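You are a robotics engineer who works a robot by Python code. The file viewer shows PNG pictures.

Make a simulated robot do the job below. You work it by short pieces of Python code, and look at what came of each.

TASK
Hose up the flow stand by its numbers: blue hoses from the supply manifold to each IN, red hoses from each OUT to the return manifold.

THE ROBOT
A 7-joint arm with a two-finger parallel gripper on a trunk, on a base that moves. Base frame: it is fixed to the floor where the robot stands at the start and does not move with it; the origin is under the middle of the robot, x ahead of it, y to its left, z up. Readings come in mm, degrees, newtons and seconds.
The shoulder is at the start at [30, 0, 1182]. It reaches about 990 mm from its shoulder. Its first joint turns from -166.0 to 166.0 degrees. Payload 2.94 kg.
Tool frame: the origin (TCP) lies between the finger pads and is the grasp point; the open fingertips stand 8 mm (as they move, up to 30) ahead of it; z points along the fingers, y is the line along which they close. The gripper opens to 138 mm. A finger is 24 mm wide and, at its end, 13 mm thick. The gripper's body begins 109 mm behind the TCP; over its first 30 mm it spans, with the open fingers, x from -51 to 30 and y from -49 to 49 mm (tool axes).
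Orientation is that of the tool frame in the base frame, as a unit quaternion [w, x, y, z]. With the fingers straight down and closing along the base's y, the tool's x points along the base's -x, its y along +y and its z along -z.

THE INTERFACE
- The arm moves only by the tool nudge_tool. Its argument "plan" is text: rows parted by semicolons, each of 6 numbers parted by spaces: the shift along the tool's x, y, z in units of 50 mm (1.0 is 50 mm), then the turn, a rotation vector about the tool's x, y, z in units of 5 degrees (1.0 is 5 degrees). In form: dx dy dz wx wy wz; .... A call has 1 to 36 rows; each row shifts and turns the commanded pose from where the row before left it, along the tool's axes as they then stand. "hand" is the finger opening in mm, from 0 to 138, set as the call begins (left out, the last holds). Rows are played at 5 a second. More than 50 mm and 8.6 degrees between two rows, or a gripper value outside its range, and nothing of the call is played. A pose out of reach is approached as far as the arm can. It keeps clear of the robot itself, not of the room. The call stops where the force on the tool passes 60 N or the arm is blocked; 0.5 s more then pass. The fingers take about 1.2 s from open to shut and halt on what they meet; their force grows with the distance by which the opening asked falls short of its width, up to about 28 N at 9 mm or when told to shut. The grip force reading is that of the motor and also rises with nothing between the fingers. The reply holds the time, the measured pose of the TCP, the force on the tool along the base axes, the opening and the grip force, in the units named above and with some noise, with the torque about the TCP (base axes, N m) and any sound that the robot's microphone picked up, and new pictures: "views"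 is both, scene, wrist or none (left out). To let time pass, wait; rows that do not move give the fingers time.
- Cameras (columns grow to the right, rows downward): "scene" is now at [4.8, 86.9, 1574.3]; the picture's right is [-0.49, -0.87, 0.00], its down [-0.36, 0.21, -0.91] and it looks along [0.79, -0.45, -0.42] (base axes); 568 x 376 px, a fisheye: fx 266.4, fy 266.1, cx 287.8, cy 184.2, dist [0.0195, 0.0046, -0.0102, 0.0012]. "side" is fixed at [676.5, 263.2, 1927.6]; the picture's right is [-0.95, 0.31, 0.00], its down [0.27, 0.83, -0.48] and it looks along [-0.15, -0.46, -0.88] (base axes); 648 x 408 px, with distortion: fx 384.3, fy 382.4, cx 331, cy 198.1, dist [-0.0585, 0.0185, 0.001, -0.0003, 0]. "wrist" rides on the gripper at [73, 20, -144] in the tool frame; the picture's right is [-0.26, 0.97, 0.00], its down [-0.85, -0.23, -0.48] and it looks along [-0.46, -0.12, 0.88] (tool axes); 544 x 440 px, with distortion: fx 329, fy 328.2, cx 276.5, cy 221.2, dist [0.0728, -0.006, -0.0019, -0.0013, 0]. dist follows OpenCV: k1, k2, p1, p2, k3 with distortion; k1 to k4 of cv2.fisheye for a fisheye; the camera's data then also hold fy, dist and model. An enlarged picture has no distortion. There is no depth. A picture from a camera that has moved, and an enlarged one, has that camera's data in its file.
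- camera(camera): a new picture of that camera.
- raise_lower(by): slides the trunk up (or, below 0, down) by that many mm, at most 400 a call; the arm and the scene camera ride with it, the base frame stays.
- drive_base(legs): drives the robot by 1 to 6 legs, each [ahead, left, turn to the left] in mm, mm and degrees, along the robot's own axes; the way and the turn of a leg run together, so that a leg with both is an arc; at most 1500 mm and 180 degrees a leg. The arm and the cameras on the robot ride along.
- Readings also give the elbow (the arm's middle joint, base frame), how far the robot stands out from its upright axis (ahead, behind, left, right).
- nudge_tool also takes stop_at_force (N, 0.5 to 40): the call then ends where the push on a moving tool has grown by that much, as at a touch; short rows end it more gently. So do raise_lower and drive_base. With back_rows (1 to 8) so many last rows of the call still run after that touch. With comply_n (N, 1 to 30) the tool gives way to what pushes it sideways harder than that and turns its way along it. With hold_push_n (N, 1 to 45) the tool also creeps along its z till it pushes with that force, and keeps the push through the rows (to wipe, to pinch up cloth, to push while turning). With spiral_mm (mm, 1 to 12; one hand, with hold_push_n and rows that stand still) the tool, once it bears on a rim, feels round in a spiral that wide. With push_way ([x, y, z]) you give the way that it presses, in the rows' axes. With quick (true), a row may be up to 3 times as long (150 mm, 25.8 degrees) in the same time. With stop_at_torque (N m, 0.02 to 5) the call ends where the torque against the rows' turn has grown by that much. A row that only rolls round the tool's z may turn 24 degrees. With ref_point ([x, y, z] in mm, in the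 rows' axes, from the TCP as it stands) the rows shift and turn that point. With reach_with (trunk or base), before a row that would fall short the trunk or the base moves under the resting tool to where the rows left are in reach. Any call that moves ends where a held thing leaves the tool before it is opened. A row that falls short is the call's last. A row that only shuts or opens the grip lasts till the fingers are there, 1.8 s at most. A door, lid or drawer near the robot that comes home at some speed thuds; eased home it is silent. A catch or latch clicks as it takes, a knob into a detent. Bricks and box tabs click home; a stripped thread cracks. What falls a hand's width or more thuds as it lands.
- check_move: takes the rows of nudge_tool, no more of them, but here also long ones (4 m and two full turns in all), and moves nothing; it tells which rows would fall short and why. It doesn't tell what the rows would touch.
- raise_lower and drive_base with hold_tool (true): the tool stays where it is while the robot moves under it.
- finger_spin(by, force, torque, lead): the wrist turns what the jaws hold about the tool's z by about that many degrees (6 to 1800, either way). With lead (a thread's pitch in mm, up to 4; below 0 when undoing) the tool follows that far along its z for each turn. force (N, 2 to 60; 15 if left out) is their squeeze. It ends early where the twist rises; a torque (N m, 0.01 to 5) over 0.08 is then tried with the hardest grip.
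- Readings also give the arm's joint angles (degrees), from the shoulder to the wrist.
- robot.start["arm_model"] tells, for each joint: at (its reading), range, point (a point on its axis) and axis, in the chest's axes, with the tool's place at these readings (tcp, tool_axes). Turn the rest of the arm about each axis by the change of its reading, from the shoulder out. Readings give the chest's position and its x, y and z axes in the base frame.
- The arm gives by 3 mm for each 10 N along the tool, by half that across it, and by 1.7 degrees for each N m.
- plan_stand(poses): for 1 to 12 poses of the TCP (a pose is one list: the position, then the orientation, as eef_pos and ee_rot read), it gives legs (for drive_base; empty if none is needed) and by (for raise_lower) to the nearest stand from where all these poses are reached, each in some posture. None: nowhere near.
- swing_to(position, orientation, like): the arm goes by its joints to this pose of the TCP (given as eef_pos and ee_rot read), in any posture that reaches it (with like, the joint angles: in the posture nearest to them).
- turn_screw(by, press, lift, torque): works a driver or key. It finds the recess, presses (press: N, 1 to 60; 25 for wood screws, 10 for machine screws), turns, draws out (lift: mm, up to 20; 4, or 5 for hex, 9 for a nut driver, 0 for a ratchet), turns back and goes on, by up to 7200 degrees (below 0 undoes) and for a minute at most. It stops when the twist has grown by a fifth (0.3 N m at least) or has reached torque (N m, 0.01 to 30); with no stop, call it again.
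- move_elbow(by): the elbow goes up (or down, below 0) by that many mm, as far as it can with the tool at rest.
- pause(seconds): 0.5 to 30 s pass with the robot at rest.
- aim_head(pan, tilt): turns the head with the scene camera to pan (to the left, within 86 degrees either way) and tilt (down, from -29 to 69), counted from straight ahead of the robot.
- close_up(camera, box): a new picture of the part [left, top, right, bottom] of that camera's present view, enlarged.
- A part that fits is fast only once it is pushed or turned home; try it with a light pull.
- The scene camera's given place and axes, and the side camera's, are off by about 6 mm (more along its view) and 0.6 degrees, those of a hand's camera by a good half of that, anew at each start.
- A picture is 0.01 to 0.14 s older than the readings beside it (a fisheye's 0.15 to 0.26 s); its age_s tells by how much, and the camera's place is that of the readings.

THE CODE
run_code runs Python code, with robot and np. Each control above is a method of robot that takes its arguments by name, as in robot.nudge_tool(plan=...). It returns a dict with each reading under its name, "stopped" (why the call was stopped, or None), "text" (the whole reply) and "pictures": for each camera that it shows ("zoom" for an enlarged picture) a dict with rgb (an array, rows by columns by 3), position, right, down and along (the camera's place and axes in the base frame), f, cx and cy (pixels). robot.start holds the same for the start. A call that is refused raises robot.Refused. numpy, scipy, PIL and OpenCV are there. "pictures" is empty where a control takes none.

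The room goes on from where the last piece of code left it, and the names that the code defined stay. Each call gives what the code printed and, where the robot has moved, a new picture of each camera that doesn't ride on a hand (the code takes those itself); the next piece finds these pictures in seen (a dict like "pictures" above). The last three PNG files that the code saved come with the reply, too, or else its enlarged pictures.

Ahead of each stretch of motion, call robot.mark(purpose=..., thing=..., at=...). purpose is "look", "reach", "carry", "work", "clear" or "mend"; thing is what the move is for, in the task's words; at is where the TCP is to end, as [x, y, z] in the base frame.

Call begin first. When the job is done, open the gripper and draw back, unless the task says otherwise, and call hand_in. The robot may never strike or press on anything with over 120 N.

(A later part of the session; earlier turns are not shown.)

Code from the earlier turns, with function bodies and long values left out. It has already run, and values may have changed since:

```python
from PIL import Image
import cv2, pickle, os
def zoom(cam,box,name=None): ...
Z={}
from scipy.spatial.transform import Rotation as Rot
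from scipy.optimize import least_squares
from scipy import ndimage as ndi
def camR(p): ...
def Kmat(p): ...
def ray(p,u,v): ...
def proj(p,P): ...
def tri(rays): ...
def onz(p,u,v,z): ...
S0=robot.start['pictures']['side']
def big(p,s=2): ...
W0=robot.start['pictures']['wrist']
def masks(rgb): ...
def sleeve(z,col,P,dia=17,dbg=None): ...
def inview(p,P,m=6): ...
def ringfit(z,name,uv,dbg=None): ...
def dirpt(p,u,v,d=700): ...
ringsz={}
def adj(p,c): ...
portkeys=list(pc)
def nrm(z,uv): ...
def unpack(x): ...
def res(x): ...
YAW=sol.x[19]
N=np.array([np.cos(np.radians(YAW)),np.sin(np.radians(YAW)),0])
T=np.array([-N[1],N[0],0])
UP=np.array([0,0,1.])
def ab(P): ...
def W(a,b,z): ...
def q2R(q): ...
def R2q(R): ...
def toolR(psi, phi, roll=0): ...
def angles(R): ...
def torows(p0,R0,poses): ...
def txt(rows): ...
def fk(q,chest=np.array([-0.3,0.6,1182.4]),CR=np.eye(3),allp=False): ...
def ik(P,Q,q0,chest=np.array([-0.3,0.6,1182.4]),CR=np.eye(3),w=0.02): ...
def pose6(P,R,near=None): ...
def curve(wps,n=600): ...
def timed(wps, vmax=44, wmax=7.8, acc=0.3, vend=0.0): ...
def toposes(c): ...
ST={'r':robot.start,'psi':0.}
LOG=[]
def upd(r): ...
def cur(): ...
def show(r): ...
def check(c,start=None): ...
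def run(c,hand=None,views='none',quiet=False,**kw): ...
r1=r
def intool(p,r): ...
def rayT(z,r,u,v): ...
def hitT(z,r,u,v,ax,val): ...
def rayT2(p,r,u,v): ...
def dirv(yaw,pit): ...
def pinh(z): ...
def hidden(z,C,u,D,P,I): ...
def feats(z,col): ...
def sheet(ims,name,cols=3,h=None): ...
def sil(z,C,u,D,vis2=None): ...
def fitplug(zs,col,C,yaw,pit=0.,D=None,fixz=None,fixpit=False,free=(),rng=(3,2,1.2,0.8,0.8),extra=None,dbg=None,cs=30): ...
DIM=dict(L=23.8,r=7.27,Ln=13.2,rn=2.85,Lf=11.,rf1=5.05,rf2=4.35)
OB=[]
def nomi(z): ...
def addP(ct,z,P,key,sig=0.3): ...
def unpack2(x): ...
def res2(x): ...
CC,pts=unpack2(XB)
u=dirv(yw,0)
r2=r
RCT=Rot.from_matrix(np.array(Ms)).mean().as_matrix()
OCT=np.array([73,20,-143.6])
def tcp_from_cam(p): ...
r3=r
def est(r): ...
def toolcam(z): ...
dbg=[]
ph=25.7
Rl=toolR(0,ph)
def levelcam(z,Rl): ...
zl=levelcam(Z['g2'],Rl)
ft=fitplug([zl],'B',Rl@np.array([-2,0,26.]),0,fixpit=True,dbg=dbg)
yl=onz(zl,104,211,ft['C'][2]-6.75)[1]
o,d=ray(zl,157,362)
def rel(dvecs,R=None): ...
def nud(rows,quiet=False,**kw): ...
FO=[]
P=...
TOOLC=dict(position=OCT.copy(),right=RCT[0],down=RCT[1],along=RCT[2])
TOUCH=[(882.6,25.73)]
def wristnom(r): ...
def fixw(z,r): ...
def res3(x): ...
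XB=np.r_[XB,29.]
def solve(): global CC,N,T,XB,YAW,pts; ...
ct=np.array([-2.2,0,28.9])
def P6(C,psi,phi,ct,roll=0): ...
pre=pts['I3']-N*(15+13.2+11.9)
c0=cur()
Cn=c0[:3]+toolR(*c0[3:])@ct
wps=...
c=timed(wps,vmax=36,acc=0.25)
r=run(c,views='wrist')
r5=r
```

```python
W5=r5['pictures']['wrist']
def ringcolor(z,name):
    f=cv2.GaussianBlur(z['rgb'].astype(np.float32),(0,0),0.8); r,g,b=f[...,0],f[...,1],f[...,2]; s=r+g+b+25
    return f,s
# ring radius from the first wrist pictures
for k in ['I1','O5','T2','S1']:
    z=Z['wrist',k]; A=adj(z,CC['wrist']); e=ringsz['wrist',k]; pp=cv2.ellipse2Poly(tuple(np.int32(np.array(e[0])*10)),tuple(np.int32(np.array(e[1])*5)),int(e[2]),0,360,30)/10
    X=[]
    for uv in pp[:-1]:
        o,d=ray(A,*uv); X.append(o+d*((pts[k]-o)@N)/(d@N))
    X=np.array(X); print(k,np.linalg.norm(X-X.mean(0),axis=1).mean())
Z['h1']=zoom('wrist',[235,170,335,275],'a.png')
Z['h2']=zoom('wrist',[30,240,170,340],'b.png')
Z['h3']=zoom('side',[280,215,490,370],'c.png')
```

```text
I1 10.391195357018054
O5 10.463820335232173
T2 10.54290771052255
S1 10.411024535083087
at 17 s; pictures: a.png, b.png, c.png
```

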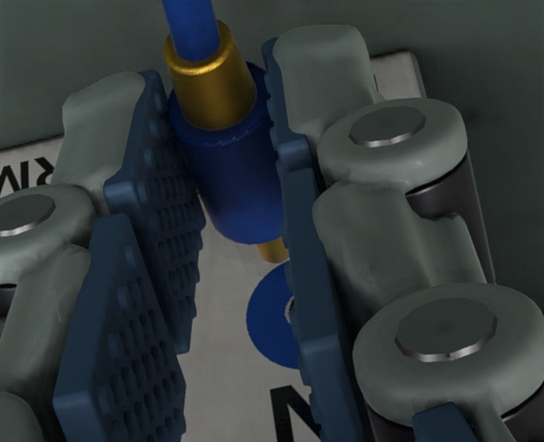

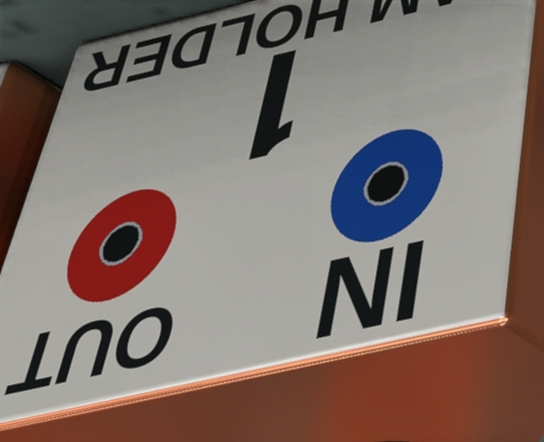

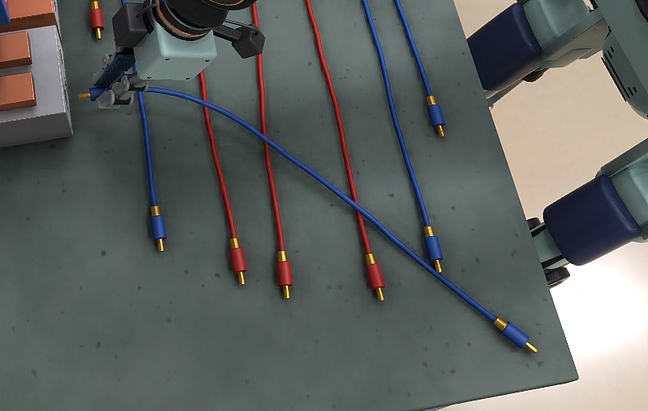

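```python
RR=10.4
def finger_occ(z_cam_tool_pos,Ptool,w):
    # True where the sight line from a tool-frame point to the camera passes a finger
    o=z_cam_tool_pos; t=np.linspace(0,1,160)[None,:,None]; X=Ptool[:,None]+(o-Ptool)[:,None]*t
    x,y,zz=X[...,0],abs(X[...,1]),X[...,2]; h=w/2
    tip=(abs(x)<13.2)&(y>h-0.6)&(y<h+14.5)&(zz<30)&(zz>-52)
    k1=(abs(x)<17.5)&(np.hypot(y-h-12,zz+14)<11.5); k2=(abs(x)<17.5)&(np.hypot(y-h-12.5,zz+54)<11.5)
    yy=h+12.5+(30-h-12.5)*(-54-zz)/55; prox=(abs(x)<14)&(zz<-54)&(zz>-110)&(abs(y-yy)<11)
    body=(zz<-108)&(zz>-170)&(x<31)&(x>-51)&(y<50)
    return (tip|k1|k2|prox|body).any(1)
def fit_rings(zs,r,names,dbg=None,rotsig=0.12):
    # returns correction (dP in base, rotvec deg about the camera) of the wrist camera against the stand
    P,R,_=est(r); oc=adj(TOOLC,CC['wrist'])['position']
    zs=[adj(fixw(z,r),CC['wrist']) for z in zs]
    th=np.radians(np.arange(0,360,6.))[:,None]; nv=T*np.cos(th)+UP*np.sin(th)
    x=np.zeros(6)
    def cam(z,x):
        q=dict(z); q['position']=z['position']+x[:3]; q['right'],q['down'],q['along']=camR(z)@Rot.from_rotvec(np.radians(x[3:])).as_matrix().T; return q
    for z in zs: z['_f']=cv2.GaussianBlur(z['rgb'].astype(np.float32),(0,0),0.8)
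    for rg in (4,2,1,0.7):
        tg=[]
        for z in zs:
            pr,o=pinh(cam(z,x)); H_,W_=z['rgb'].shape[:2]; f=z['_f']; s=f.sum(2)+25
            for k in names:
                X=pts[k]+nv*RR
                if np.min((X-o)@z['along'])<30: continue
                p=pr(X); ok=(p[:,0]>6)&(p[:,1]>6)&(p[:,0]<W_-7)&(p[:,1]<H_-7)
                if ok.sum()<8: continue
                ok&=~finger_occ(oc,(X-x[:3]-P)@R,r['opening'])
                tgn=pr(pts[k]+(nv+np.cross(N,nv)*0.01)*RR)-p; n=np.c_[tgn[:,1],-tgn[:,0]]; n*=np.sign((n*(p-pr(pts[k]))).sum(1))[:,None]; n/=np.linalg.norm(n,axis=1)[:,None]
                px=z['f']/np.linalg.norm(pts[k]-o); kk=max(2.5,rg*px*0.8); ts=np.arange(-kk-2,kk+2.01,0.5); Q=p[:,None]+n[:,None]*ts[None,:,None]
                col=np.stack([ndi.map_coordinates(f[...,j],[Q[...,1],Q[...,0]],order=1,mode='nearest') for j in range(3)],-1)
                lum=col@[.3,.59,.11]; g=(lum[:,8:]-lum[:,:-8])*(1 if k[0] in 'IO' else -1)
                ci,co=col[:,:-8],col[:,8:]; si,so=ci.sum(2)+15,co.sum(2)+15
                if k[0]=='I': good=((ci[...,2]-ci[...,0])/si>0.2)&(np.ptp(co,axis=2)/so<0.09)
                elif k[0]=='O': good=((ci[...,0]-ci[...,1])/si>0.25)&(np.ptp(co,axis=2)/so<0.09)
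                elif k[0]=='S': good=((ci[...,0]-ci[...,2])/si>0.18)&((co[...,2]-co[...,0])/so>0.22)&((co[...,2]-co[...,1])/so>0.17)
                else: good=((ci[...,1]-ci[...,2])/si>0.13)&((co[...,0]-co[...,1])/so>0.3)
                gg=np.where(good,g,0); j=gg.argmax(1); st=gg.max(1); ok&=st>12
                w=np.clip(g-0.7*st[:,None],0,None)*(abs(np.arange(g.shape[1])[None]-j[:,None])<=5); off=(w*ts[4:-4]).sum(1)/(w.sum(1)+1e-9)
                if ok.sum()>=5: tg.append((z,k,X[ok],(p+n*off[:,None])[ok],n[ok],px))
        def f_(x):
            out=[((pinh(cam(z,x))[0](X)-q)*n).sum(1)/px/0.25 for z,k,X,q,n,px in tg]
            return np.concatenate(out+[x[:3]/3,x[3:]/rotsig])
        nn=sum(len(t[2]) for t in tg)
        def loss(zz):
            rho=np.empty((3,len(zz))); rho[0]=zz; rho[1]=1; rho[2]=0; t=1+zz[:nn]
            rho[0,:nn]=2*(t**.5-1); rho[1,:nn]=t**-.5; rho[2,:nn]=-.5*t**-1.5; return rho
        s_=least_squares(f_,x,loss=loss); x=s_.x
    if dbg is not None:
        for z in zs:
            d=z['rgb'].copy()
            for z2,k,X,q,n,px in tg:
                if z2 is z:
                    for a,b in zip(pinh(cam(z,x))[0](X),q): cv2.circle(d,tuple(np.int32(np.round(b))),1,(255,255,255),-1); cv2.circle(d,tuple(np.int32(np.round(a))),1,(0,255,0),-1)
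            dbg.append(d)
    dR=Rot.from_rotvec(np.radians(x[3:])).as_matrix(); R2=dR@R; P2=(P+R@oc+x[:3])-R2@oc
    return dict(P=P2,R=R2,x=x,used={k:len(X) for z,k,X,q,n,px in tg},rms=round(float(np.median(abs(s_.fun[:nn]))*0.25),3) if nn else 99)
def inhand(z,col,phi,ct0,w,dbg=None,pit0=0.):
    Rl=toolR(0,phi); zl=levelcam(z,Rl); oc=adj(TOOLC,CC['wrist'])['position']
    zl['occ']=lambda P: finger_occ(oc,P@Rl,w)
    C0_=Rl@ct0
    ft=fitplug([zl],col,C0_,0,pit0,extra=lambda C,u:np.array([C[1]/0.1,u[1]/0.004]),dbg=dbg,rng=(1.5,1.0,0.6,0.5),cs=2.0)
    ft['ct']=Rl.T@ft['C']; ft['ut']=Rl.T@ft['u']; ft['tip']=ft['ct']+ft['ut']*(DIM['L']/2+DIM['Ln']); return ft
dbg=[]
# effective plug sizes at close range, from the picture at the touch
Rl=toolR(0,25.73)
ft=fitplug([levelcam(Z['g2'],Rl)],'B',Rl@np.array([1,0,26.]),0,fixpit=True,fixz=-(11.5*np.sin(np.radians(25.73))+28.8*np.cos(np.radians(25.73)))+7.25,free=('r','Ln','rn','rf1','rf2','L'),dbg=dbg); print(ft)
for k in ('g3','h1'):
    ih=inhand(Z[k],'B',25.7,ct,14.8,dbg); print(k,ih['ct'],ih['yaw'],ih['pit'],ih['tip'],ih['n'],ih['rms'])
fr=fit_rings([Z['h1'],Z['h2']],r5,['I3','O3','I1','O1'],dbg); print(fr['x'],fr['used'],fr['rms'],fr['P']-est(r5)[0])
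print('tip - port (a,b,z)',ab(fr['P']+fr['R']@ih['tip']-pts['I3']),'axis',ab(fr['R']@ih['ut']))
sheet(dbg,'a.png',3)
```

```text
{'C': array([  9.85,   0.72, -23.69]), 'yaw': np.float64(-0.007927022837860264), 'pit': np.float64(8.579837994112919e-06), 'u': array([ 1., -0.,  0.]), 'D': {'L': np.float64(23.449903218340634), 'r': np.float64(7.1931451137805045), 'Ln': np.float64(13.661108364276743), 'rn': np.float64(2.7304895092207184), 'Lf': 11.0, 'rf1': np.float64(5.2538905972623695), 'rf2': np.float64(4.1829005549085)}, 'n': 60, 'rms': 0.4}
g3 [-4.01  0.03 30.18] -0.2928346057177314 -0.03080753505467369 [-26.62  -0.1   41.08] 24 1.25
h1 [-3.76  0.01 29.83] 0.041279584133645755 -0.9779708599010036 [-26.19   0.03  41.1 ] 23 0.77
[-1.17  0.28 -0.48 -0.02 -0.15  0.04] {'I3': 15, 'I1': 60, 'O1': 60} 0.129 [-0.9   0.33 -0.14]
tip - port (a,b,z) [-14.12  -1.7   -2.71] axis [ 1.   -0.   -0.02]
at 17 s; pictures: a.png
```

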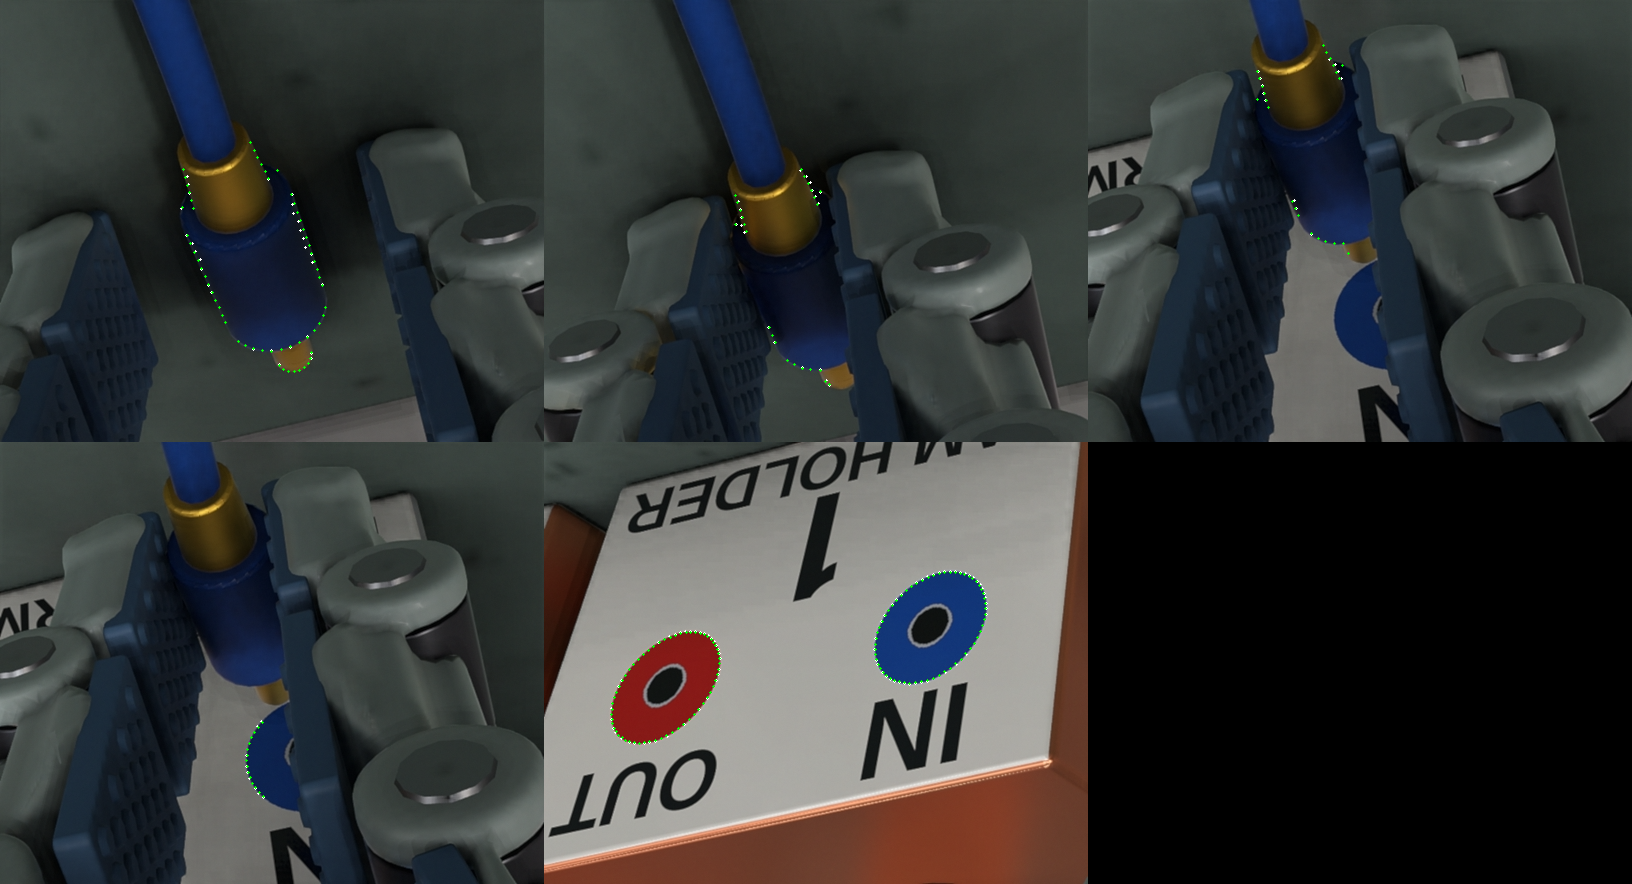

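```python
DIM=dict(L=23.5,r=7.2,Ln=13.6,rn=2.73,Lf=11.,rf1=5.25,rf2=4.2)
robot.mark(purpose='work',thing='blue hose into IN of 3 TRANSFORMER',at=[float(x) for x in cur()[:3]+N*29.5+T*1.4+UP*1.1])
Pa=est(r5)[0]
d=[N*4+T*0.7+UP*0.55,N*4.5+T*0.7+UP*0.55,N*4]+[N*2]*10+[N*1]*3
r=nud(rel(d,est(r5)[1]),stop_at_force=12,views='wrist'); r6=r
print(r['text'][:420]); print('went',ab(est(r)[0]-Pa))
Z['i1']=zoom('wrist',[235,170,335,275],'a.png')
Z['i2']=zoom('side',[275,230,325,270],'b.png')
```

```text
t 19.9 abz [657.4 -39.7 924.1] ang [-8.18 25.28 -0.28] F(abz) [-0.75 -0.41 -0.8 ] Tq [-0.01, 0.04, -0.04] open 14.8 grip 28.0 stopped stopped in row 13: the force on the tool changed by as much as was asked; the commanded pose now lies on the row's line, as far along as the tool got
  q [6.9, 43.1, -7.8, 98.8, 26.9, 14.5, -28.0] elbow [300.1, -37.4, 1422.1] chest [-0.1, 0.6, 1182.8] []
time: 19.9
eef_pos: [645.6, -130.2, 924.1]
ee_rot: [0.218, 0.069, 0.973, -0.018]
contact_force: [-0.8, -0.3, -0.8]
torque: [-0.01, 0.04, -0.04]
opening: 14.8
grip_force: 28.0
joint angles: [6.9, 43.1, -7.8, 98.8, 26.9, 14.5, -28.0]
elbow: [300.1, -37.4, 1422.1]
joints allow a turn about the tool's z of: [230.0, -220.0]
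trunk travel left (down, up): [-402.0, 51.0]
robot x, y, heading: [-3.8, -0.6, -0.1]
stands out: [6
went [23.29  2.26  2.68]
at 20 s; pictures: scene, side, a.png, b.png
```

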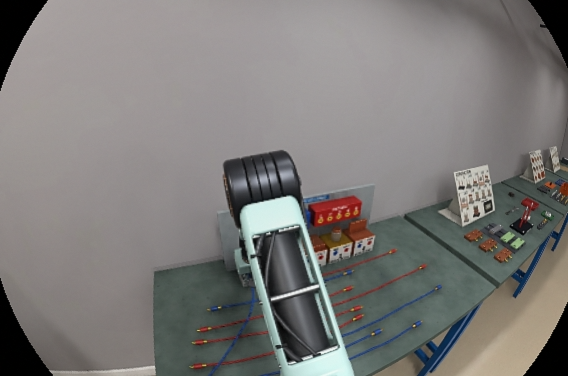

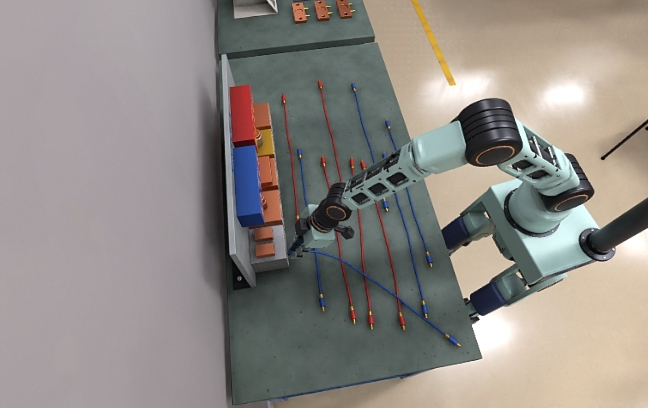

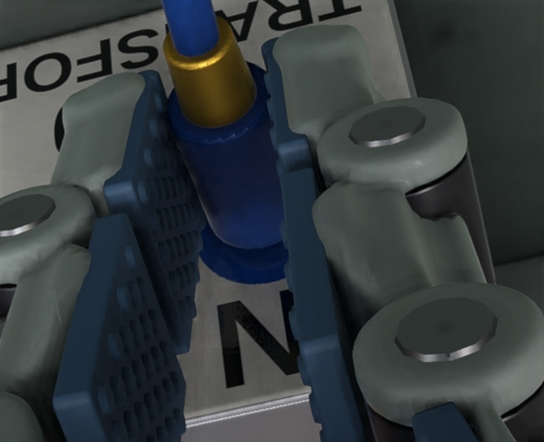

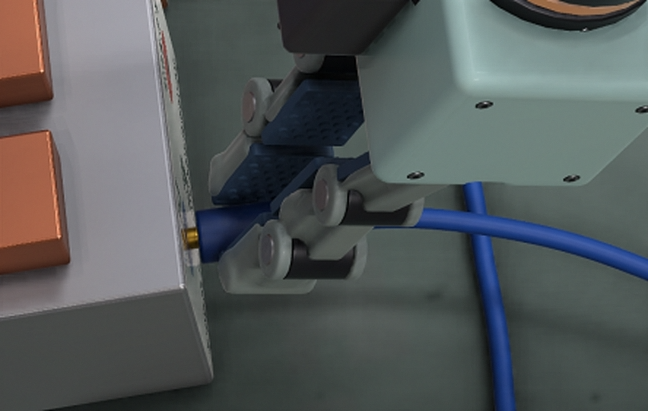

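```python
Pb=est(r6)[0]
way=est(r6)[1].T@N
r=nud(np.zeros((6,6)),hold_push_n=22,push_way=[float(x) for x in way],views='wrist'); r7=r
print(r['text']); print('went',ab(est(r)[0]-Pa))
Z['i1']=zoom('wrist',[235,170,335,275],'a.png')
Z['i2']=zoom('side',[275,230,325,270],'b.png')
```

```text
t 21.3 abz [661.79 -39.29 923.9 ] ang [-8.16 24.05  0.21] F(abz) [-21.04  -1.93   4.2 ] Tq [0.09, 0.48, -0.01] open 14.8 grip 27.9 stopped None
  q [6.3, 44.3, -9.0, 96.1, 26.4, 17.7, -26.8] elbow [304.6, -36.9, 1417.8] chest [-3.0, 1.6, 1182.3] [('heard', 'snap')]
time: 21.3
eef_pos: [650.0, -130.4, 923.9]
ee_rot: [0.208, 0.07, 0.976, -0.013]
contact_force: [-21.1, 1.0, 4.2]
mean force: [-14.49, 0.72, 2.56]
torque: [0.09, 0.48, -0.01]
opening: 14.8
grip_force: 27.9
joint angles: [6.3, 44.3, -9.0, 96.1, 26.4, 17.7, -26.8]
elbow: [304.6, -36.9, 1417.8]
joints allow a turn about the tool's z of: [230.0, -220.0]
trunk travel left (down, up): [-402.0, 51.0]
robot x, y, heading: [-4.0, -0.6, -0.1]
stands out: [675.0, 283.0, 283.0, 283.0]
chest position: [-3.0, 1.6, 1182.3]
chest axes: [[1.0, -0.0001, 0.0026], [0.0001, 1.0, -0.0002], [-0.0026, 0.0002, 1.0]]
head pan, tilt: [-29.6, 24.7]
heard: snap
went [26.75  2.37  3.06]
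at 21 s; pictures: scene, side, a.png, b.png
```

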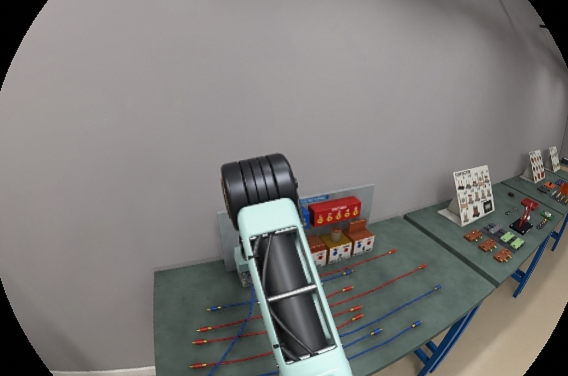

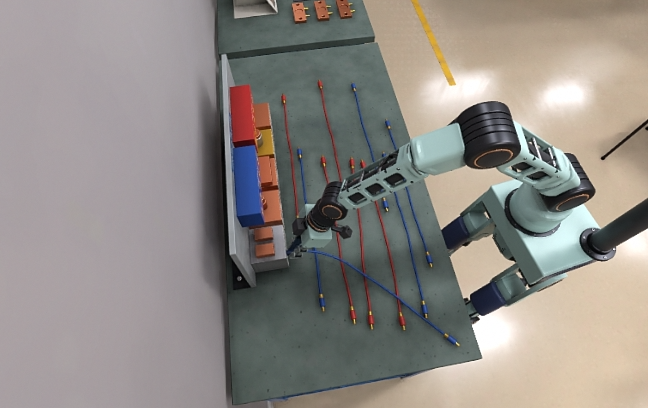

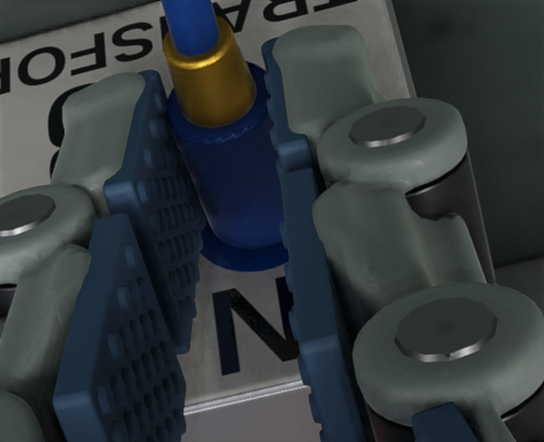

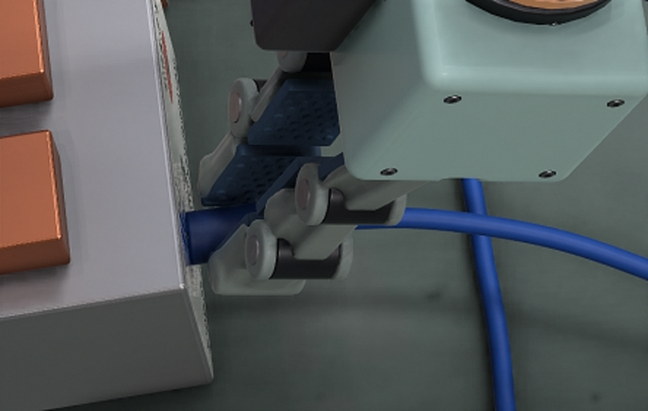

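```python
r=nud(rel([-N*3.5,-N*3.2,-N*2,N*0,N*0],est(r7)[1]),views='wrist'); r8=r
print(r.get('mean force'),'went',ab(est(r)[0]-Pa))
Z['i2']=zoom('side',[275,230,325,270],'b.png')
Z['i3']=zoom('side',[280,215,490,370],'c.png')
```

```text
t 22.4 abz [661.4  -39.45 923.5 ] ang [-7.82 24.99  0.21] F(abz) [-7.48 -0.64  0.2 ] Tq [0.01, 0.24, -0.05] open 14.8 grip 27.8 stopped None
  q [7.5, 43.7, -7.4, 97.6, 26.7, 15.7, -28.1] elbow [301.6, -40.0, 1419.8] chest [-0.3, 0.5, 1182.4] []
[-6.95, -0.27, -0.03] went [26.73  2.14  2.2 ]
at 22 s; pictures: scene, side, b.png, c.png
```

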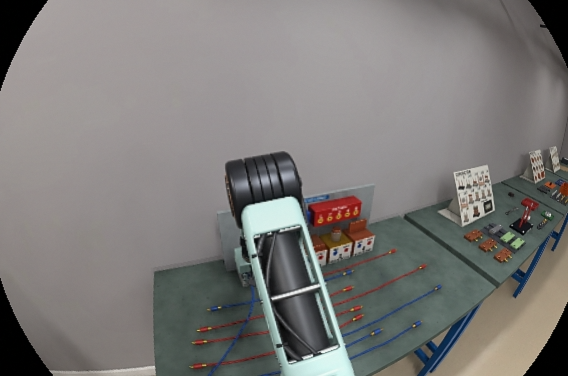

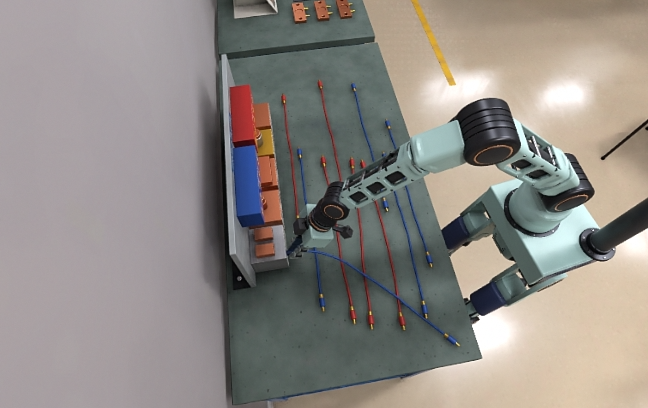

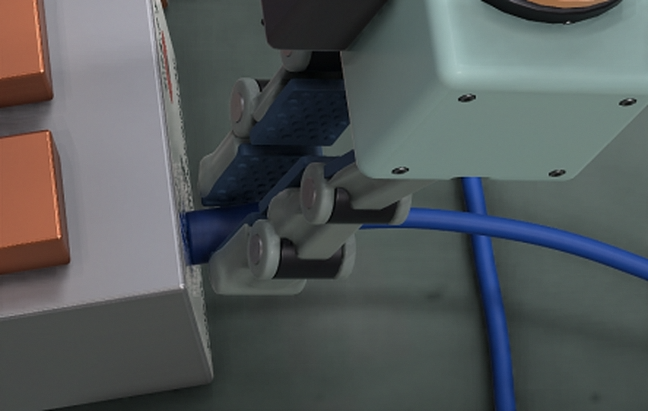

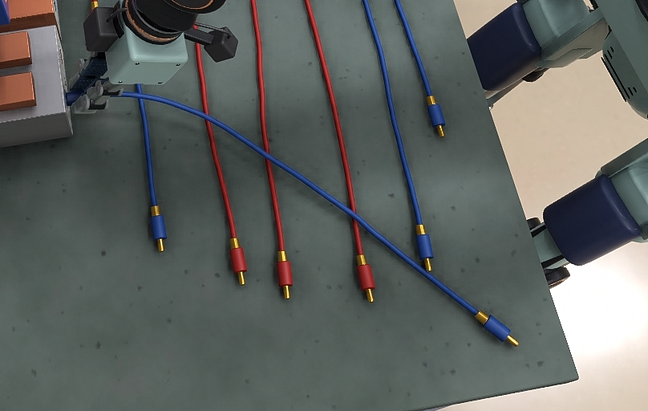

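```python
r=nud(rel([-N*4,-N*3.5,N*0,N*0],est(r8)[1]),views='wrist'); r9=r
print(r.get('mean force'),'went',ab(est(r)[0]-Pa))
Z['i2']=zoom('side',[275,230,325,270],'b.png')
Z['i1']=zoom('wrist',[235,170,335,275],'a.png'); Z['i4']=zoom('wrist',[20,220,170,340])
dbg=[]
fr9=fit_rings([Z['i1'],Z['i4']],r9,['I3','O3','I1','O1'],dbg); print(fr9['x'],fr9['used'],fr9['rms'])
ih9=inhand(Z['i1'],'B',25.7,ct,14.8,dbg); print(ih9['ct'],ih9['pit'])
print('seated sleeve centre in tool frame',fr9['R'].T@(pts['I3']-N*11.75-fr9['P']))
```

```text
t 23.3 abz [659.96 -40.66 923.3 ] ang [-7.98 26.06  0.08] F(abz) [ 6.83 -0.46 -3.  ] Tq [-0.03, -0.08, 0.0] open 14.8 grip 27.5 stopped None
  q [8.1, 43.0, -6.4, 99.2, 27.0, 13.2, -28.7] elbow [297.2, -41.9, 1423.2] chest [1.6, -0.3, 1182.3] []
[6.81, -1.61, -2.01] went [26.    2.    2.66]
[-0.55  0.62 -1.9  -0.24 -0.11 -0.03] {'I3': 8, 'I1': 60, 'O1': 42} 0.108
[-2.66 -0.04 30.41] 0.6440410749362129
seated sleeve centre in tool frame [-4.77 -0.14 29.42]
at 23 s; pictures: scene, side, b.png, a.png
```

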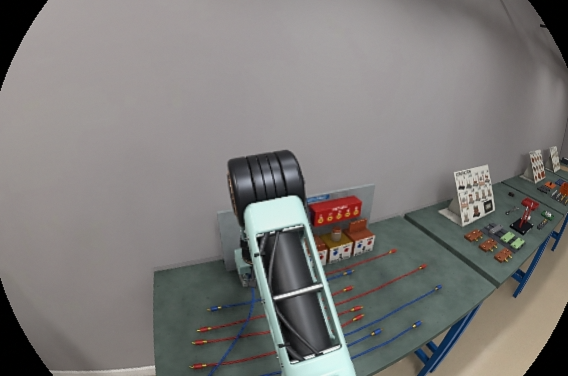

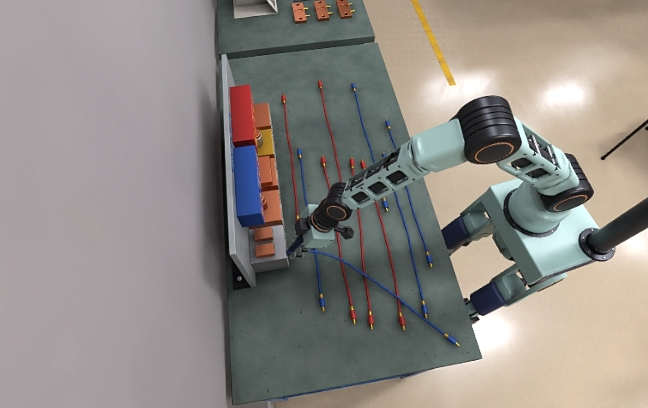

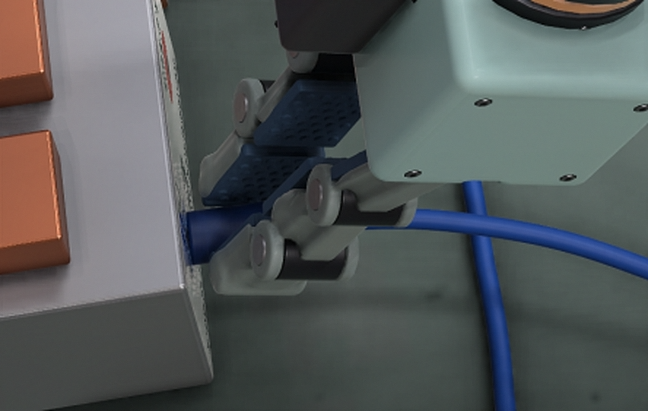

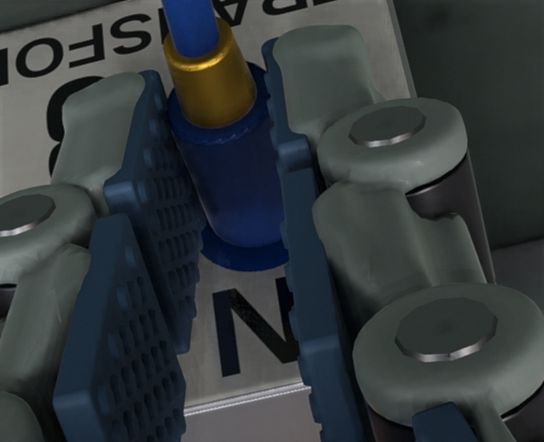

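```python
ZP=858.3
def upd(r):
    ST['r']=r; P,R,_=est(r); ST['P']=P; ST['R']=R; ST['psi']=pose6(P,R,ST['psi'])[3]; LOG.append({k:v for k,v in r.items() if k!='pictures'})
def cur(): return pose6(ST['P'],ST['R'],ST['psi'])
upd(ST['r'])
def show(r):
    c=cur(); F=r.get('mean force',r['contact_force'])
    print(f"t {r['time']} abz {ab(c[:3])} ang {c[3:]} F {ab(r['contact_force'])} meanF {ab(F)} open {r['opening']} grip {r['grip_force']} heard {r.get('heard')} stopped {r['stopped']}")
    print('   q',r['joint angles'],'elbow',r['elbow'])
def ctfor(phi,gap=3.0,clear=0.3):
    s,c=np.sin(np.radians(phi)),np.cos(np.radians(phi))
    lv=np.array([12*c+28.8*s+gap-DIM['L']/2,0,-(11.5*s+28.8*c+clear)+6.6]); return toolR(0,phi).T@lv
print(ctfor(15),ctfor(25.7,3.5))
def sidezoom(P,half=20):
    uv=proj(adj(S0,CC['side']),P)[0]; return adj(zoom('side',[max(0,uv[0]-half),max(0,uv[1]-half),min(648,uv[0]+half),min(408,uv[1]+half)]),CC['side'])
def locate(col,P,yaw,dbg=None,z=None):
    z=sidezoom(P) if z is None else z
    s=sleeve(z,col,P,dia=14.4); C=onz(z,*s[0],ZP+0.6)
    ft=fitplug([z],col,C,yaw,fixz=ZP+0.6,fixpit=True,dbg=dbg); ft['C'][2]=ZP; return ft
robot.mark(purpose='clear',thing='blue hose in IN of 3 TRANSFORMER',at=[float(x) for x in cur()[:3]-ST['R'][:,2]*50])
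r=nud(np.zeros((1,6)),hand=30,views='wrist')
dbg=[]
ftR1=fitplug([adj(Z['side','R1',1],CC['side'])],'R',pts['R1',1],82,fixz=ZP+0.6,fixpit=True,dbg=dbg); ftR1['C'][2]=ZP
print(ab(ftR1['C']),ftR1['yaw'],ftR1['rms'])
PHI=15; ct=ctfor(PHI)
Gp=P6(ftR1['C'],ftR1['yaw'],PHI,ct); Hp=Gp.copy(); Hp[:3]+=UP*70
c0=cur(); up1=c0.copy(); up1[:3]+=-ST['R'][:,2]*55; mid=Hp.copy(); mid[:3]+=UP*25-N*35+T*20; mid[3]=55
c=timed([c0,up1,mid,Hp]); print(len(c),check(np.vstack([c,Gp]))); print(np.array([np.r_[ab(x[:3]),x[3:]] for x in c]))
sheet(dbg,'a.png')
```

```text
[-3.6   0.   26.33] [-2.88  0.   28.73]
t 24.8 abz [660.97 -39.91 923.97] ang [-8.03 25.98 -0.05] F [-0.35  0.35 -0.6 ] meanF [0.27 0.01 0.18] open 29.5 grip 0.1 heard None stopped None
   q [7.9, 43.2, -6.5, 98.9, 26.9, 13.4, -28.6] elbow [297.5, -40.0, 1419.0]
[ 641.96 -148.68  858.3 ] 81.13366108741067 0.49
16 every row is in reach
[[ 658.32  -40.05  929.32   -7.94   25.97   -0.05]
 [ 650.01  -42.69  944.84   -6.25   25.67   -0.05]
 [ 640.31  -50.82  960.02   -1.06   24.77   -0.04]
 [ 632.89  -61.84  968.87    5.95   23.55   -0.04]
 [ 627.49  -73.29  973.31   13.24   22.28   -0.03]
 [ 623.3   -84.75  975.28   20.53   21.01   -0.03]
 [ 619.99  -96.12  975.77   27.82   19.76   -0.02]
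 [ 617.95 -106.97  975.47   35.12   18.62   -0.02]
 [ 617.32 -117.22  974.36   42.45   17.62   -0.01]
 [ 618.2  -126.82  972.39   49.8    16.76   -0.01]
 [ 620.71 -135.72  969.5    57.16   16.06   -0.  ]
 [ 624.99 -143.86  965.61   64.54   15.52   -0.  ]
 [ 630.9  -150.9   960.84   71.65   15.17   -0.  ]
 [ 636.5  -155.58  956.63   76.91   15.04   -0.  ]
 [ 640.4  -158.15  953.8    80.07   15.     -0.  ]
 [ 641.79 -158.97  952.8    81.13   15.      0.  ]]
at 25 s; pictures: scene, side, a.png
```

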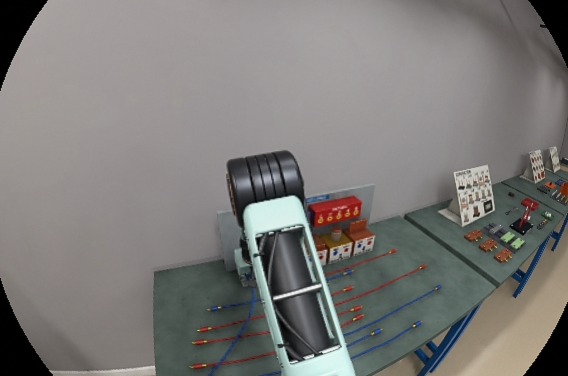

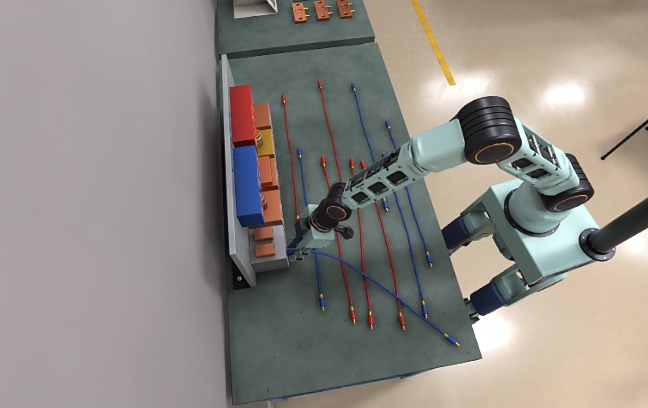

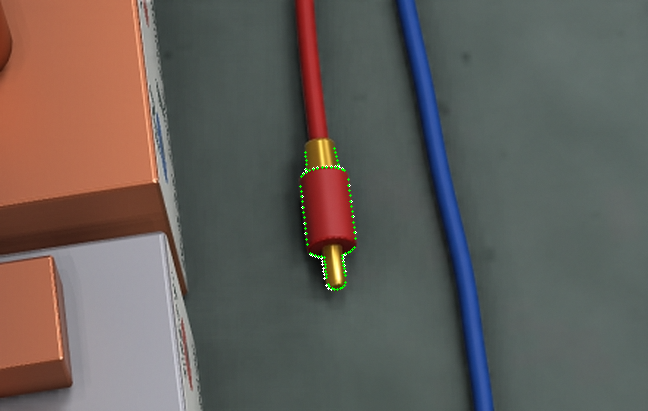

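```python
robot.mark(purpose='reach',thing='red hose for OUT 2, first plug',at=[float(x) for x in Gp[:3]])
r=run(c,views='none')
mv=T*-290
r=robot.drive_base(legs=[[float(mv[0]),float(mv[1]),0]],hold_tool=True); print(r['text'])
r['pictures']['wrist']=robot.camera(camera='wrist')['pictures']['wrist']; upd(r); show(r); print(np.array(est(r)[2])-est(r)[0])
Image.fromarray(big(r['pictures']['wrist'])).save('b.png')
```

```text
t 28.4 abz [ 637.39 -158.57  952.05] ang [81.03 15.39  0.49] F [-0.35  0.35  0.  ] meanF [-0.35  0.35  0.  ] open 29.5 grip 0.1 heard None stopped None
   q [37.0, 59.4, 16.6, 58.4, 0.2, 68.8, -108.7] elbow [293.2, -190.7, 1338.0]
  err [-4.31  1.   -0.75 -0.1   0.39  0.49]
time: 34.8
eef_pos: [609.1, -244.7, 952.8]
ee_rot: [0.098, -0.646, 0.751, 0.089]
contact_force: [0.2, 0.4, -0.1]
torque: [-0.02, -0.02, -0.03]
opening: 29.5
grip_force: 0.1
joint angles: [13.5, 52.6, 18.6, 72.6, 0.7, 54.9, -83.9]
elbow: [291.0, -347.0, 1374.5]
trunk travel left (down, up): [-402.0, 51.0]
robot x, y, heading: [-41.7, -287.1, 0.2]
stands out: [698.0, 283.0, 283.0, 283.0]
chest position: [-40.2, -286.8, 1182.5]
chest axes: [[1.0, 0.0, 0.0001], [0.0, 1.0, -0.0002], [-0.0001, 0.0002, 1.0]]
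head pan, tilt: [-29.6, 24.7]
t 34.8 abz [ 638.27 -158.51  953.05] ang [81.38 15.29  0.31] F [ 0.14  0.42 -0.1 ] meanF [ 0.14  0.42 -0.1 ] open 29.5 grip 0.1 heard None stopped None
   q [13.5, 52.6, 18.6, 72.6, 0.7, 54.9, -83.9] elbow [291.0, -347.0, 1374.5]
[[-1.13  0.52 -0.25]
 [ 1.34 -0.8   0.55]
 [-0.21  0.28 -0.3 ]]
at 35 s; pictures: scene, side, b.png
```

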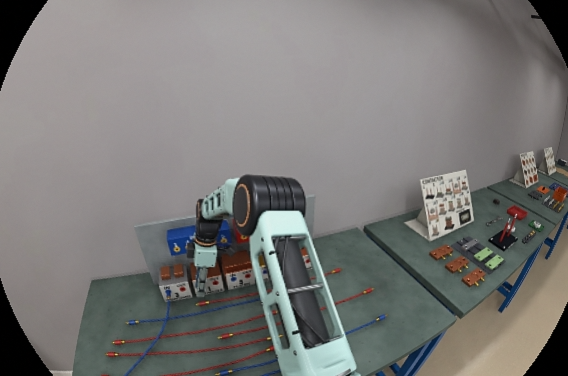

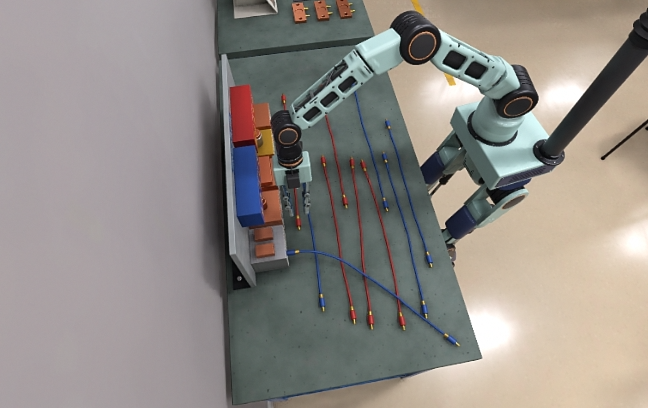

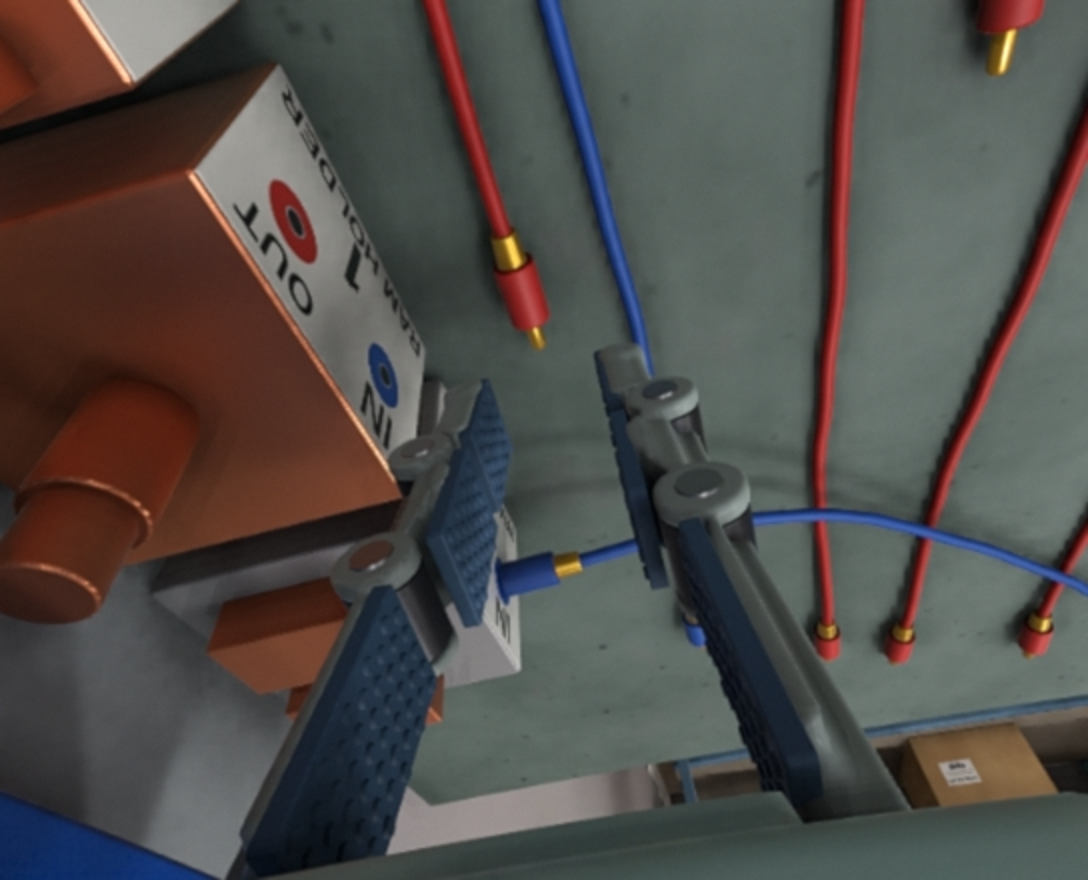

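```python
def wzoom(P,half=45,r=None):
    r=ST['r'] if r is None else r
    p=dict(W0); p.update(wristnom(r)); p=adj(p,CC['wrist']); uv=proj(p,P)[0]
    return zoom('wrist',[max(0,uv[0]-half),max(0,uv[1]-half),min(544,uv[0]+half),min(440,uv[1]+half)])
def wlocate(col,P,yaw,dbg=None,pit=0.,fix=True):
    z=adj(fixw(wzoom(P),ST['r']),CC['wrist'])
    oc=adj(TOOLC,CC['wrist'])['position']; Pt,Rt,w=ST['P'],ST['R'],ST['r']['opening']
    z['occ']=lambda X: finger_occ(oc,(X-Pt)@Rt,w)
    s=sleeve(z,col,P,dia=14.4); C=onz(z,*s[0],P[2])
    if np.linalg.norm(C-P)>8: C=P
    ft=fitplug([z],col,C,yaw,pit,fixz=P[2] if fix else None,fixpit=fix,dbg=dbg)
    ft['free']=fitplug([z],col,ft['C'],ft['yaw'],pit,rng=(1,0.6))
    return ft
dbg=[]
ft=wlocate('R',ftR1['C'],ftR1['yaw'],dbg); print(ab(ft['C']),ft['yaw'],ft['rms'],'free',ab(ft['free']['C']),ft['free']['pit'],'side',ab(ftR1['C']))
zz=zoom('wrist',[100,60,230,230]); fr=fit_rings([zz],ST['r'],['I1','O1'],dbg); print(fr['x'],fr['used'],fr['rms'])
sheet(dbg,'a.png')
```

```text
[ 644.6  -149.95  858.3 ] 80.96149414503459 0.54 free [ 644.3  -151.38  860.61] -0.6538206935343137 side [ 641.96 -148.68  858.3 ]
[-0.32 -0.83 -1.37  0.05 -0.05  0.01] {'I1': 60, 'O1': 60} 0.022
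at 35 s; pictures: a.png
```

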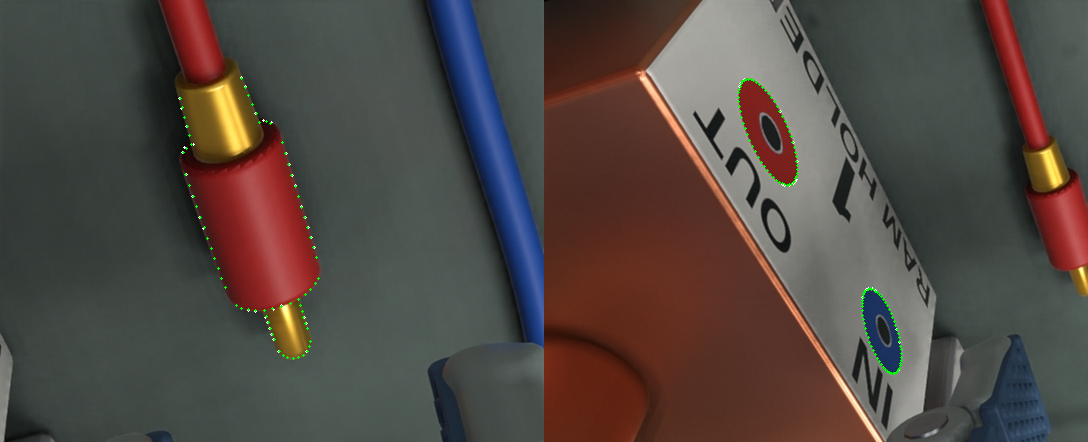

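```python
Cg=W(644.5,-150.7,859.5); Gp=P6(Cg,81.0,PHI,ct); m=Gp.copy(); m[:3]+=UP*35
c=timed([cur(),m,Gp],acc=0.2)
r=run(c,hand=27,views='wrist')
dbg=[]
ft=wlocate('R',Cg,81,dbg,fix=False); print('in tool',ST['R'].T@(ft['C']-ST['P']),ft['yaw']-cur()[3],ft['pit'],'want',ct, ab(ft['C']))
sheet(dbg,'a.png')
```

```text
t 36.3 abz [ 643.81 -160.86  882.47] ang [80.91 15.14 -0.03] F [ 0.95 -0.27  0.2 ] meanF [ 0.95 -0.27  0.2 ] open 27.0 grip 0.1 heard None stopped None
   q [13.1, 59.7, 17.8, 71.5, -0.3, 48.7, -84.8] elbow [312.1, -349.4, 1335.1]
  err [-0.48  0.2  -1.53 -0.09  0.14 -0.03]
in tool [-3.53  0.08 26.58] 0.01184845866583828 0.30624174050671465 want [-3.6   0.   26.33] [ 643.95 -150.51  857.73]
at 36 s; pictures: scene, side, a.png
```

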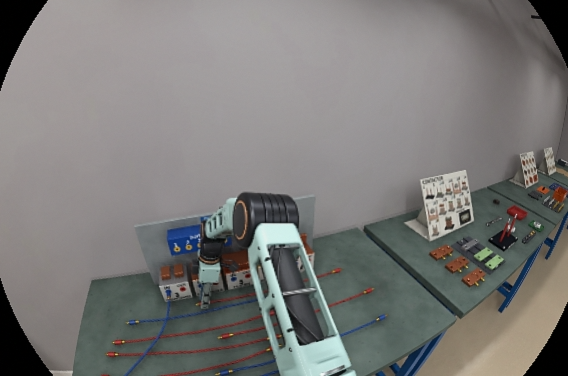

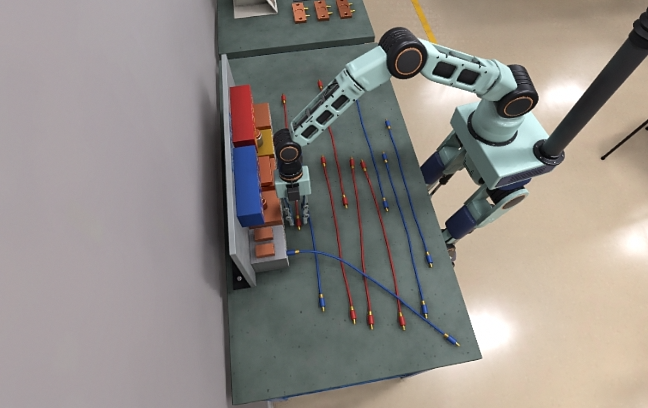

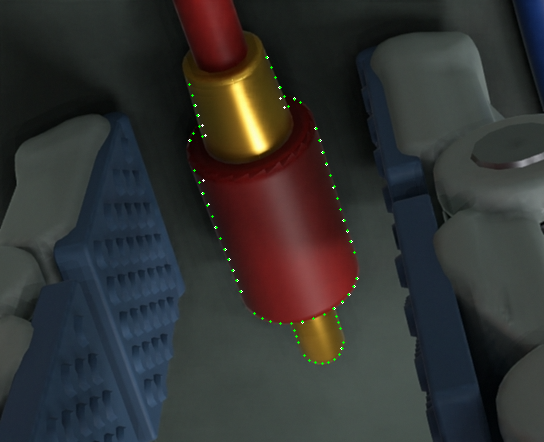

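```python
r=nud(np.zeros((1,6)),hand=0,views='wrist')
TIPL=DIM['L']/2+DIM['Ln']
def prepose(port,gap=12): return pts[port]-N*(gap+TIPL)
pre=prepose('O2'); pa=ab(pre)
c0=cur()
wps=[c0,P6(W(640,-160,945),81,PHI,ct),P6(W(612,-340,965),55,PHI,ct),P6(W(612,pa[1],925),YAW+6,PHI,ct),P6(pre-N*15+UP*2,YAW,PHI,ct),P6(pre,YAW,PHI,ct)]
c=timed(wps,vmax=34,acc=0.25); print(len(c),check(c))
robot.mark(purpose='carry',thing='red hose to OUT of 2 WELD BODY',at=[float(x) for x in c[-1,:3]])
r=run(c,views='wrist')
def aim(col,port,dbg=None,phi=None,ct0=None,pit0=0.):
    r=ST['r']; phi=PHI if phi is None else phi; ct0=ct if ct0 is None else ct0
    zc=zoom('wrist',[235,165,335,275])
    p=dict(W0); p.update(wristnom(r)); p=adj(p,CC['wrist']); oc=adj(TOOLC,CC['wrist'])['position']
    cand=[]
    for k in portkeys:
        if k==port or (k[0] in 'IO')!=(port[0] in 'IO') or k in DONE: continue
        if (pts[k]-p['position'])@p['along']<60: continue
        ok,uv=inview(p,pts[k],22)
        if ok and not finger_occ(oc,((pts[k]-ST['P'])@ST['R'])[None],r['opening'])[0]: cand.append((np.linalg.norm(pts[k]-pts[port]),k))
    cand=[k for _,k in sorted(cand)[:4]]
    zs=[zc]+[wzoom(pts[k],32) for k in cand]
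    fr=fit_rings(zs,r,[port]+cand,dbg)
    ih=inhand(zc,col,phi,ct0,r['opening'],dbg,pit0)
    off=ab(fr['P']+fr['R']@ih['tip']-pts[port]); ax=ab(fr['R']@ih['ut'])
    print('rings',fr['x'],fr['used'],fr['rms']); print('in hand',ih['ct'],'pit',round(ih['pit'],2),ih['n'],ih['rms'],'| tip-port',off,'axis deg (b,z)',np.degrees(ax[1:]))
    return dict(off=off,ax=ax,fr=fr,ih=ih)
DONE={'I3'}
dbg=[]; A=aim('R','O2',dbg); sheet(dbg,'a.png',3,h=330)
Image.fromarray(big(r['pictures']['wrist'])).save('b.png')
```

```text
t 37.3 abz [ 643.94 -160.86  883.01] ang [80.87 15.14 -0.05] F [0.41 0.66 0.7 ] meanF [-0.21 -0.17  0.09] open 14.7 grip 27.9 heard None stopped None
   q [13.1, 59.6, 17.8, 71.5, -0.3, 48.7, -84.7] elbow [312.1, -349.4, 1335.1]
20 every row is in reach
t 41.7 abz [ 642.7  -445.51  923.1 ] ang [-7.91 15.02 -0.41] F [-0.01  0.1  -0.8 ] meanF [-0.01  0.1  -0.8 ] open 14.7 grip 28.7 heard None stopped None
   q [19.7, 47.4, -6.6, 86.3, 16.0, 32.8, -28.2] elbow [256.6, -387.3, 1402.8]
  err [ 1.21  0.77  0.3   0.04  0.02 -0.41]
rings [-1.61  0.46 -1.84 -0.08 -0.29 -0.06] {'O2': 22, 'I2': 55, 'O5': 60, 'O4': 60} 0.127
in hand [-3.59  0.06 27.31] pit -1.23 23 0.91 | tip-port [-11.6    0.94  -2.24] axis deg (b,z) [ 0.3  -0.91]
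at 42 s; pictures: scene, side, a.png, b.png
```

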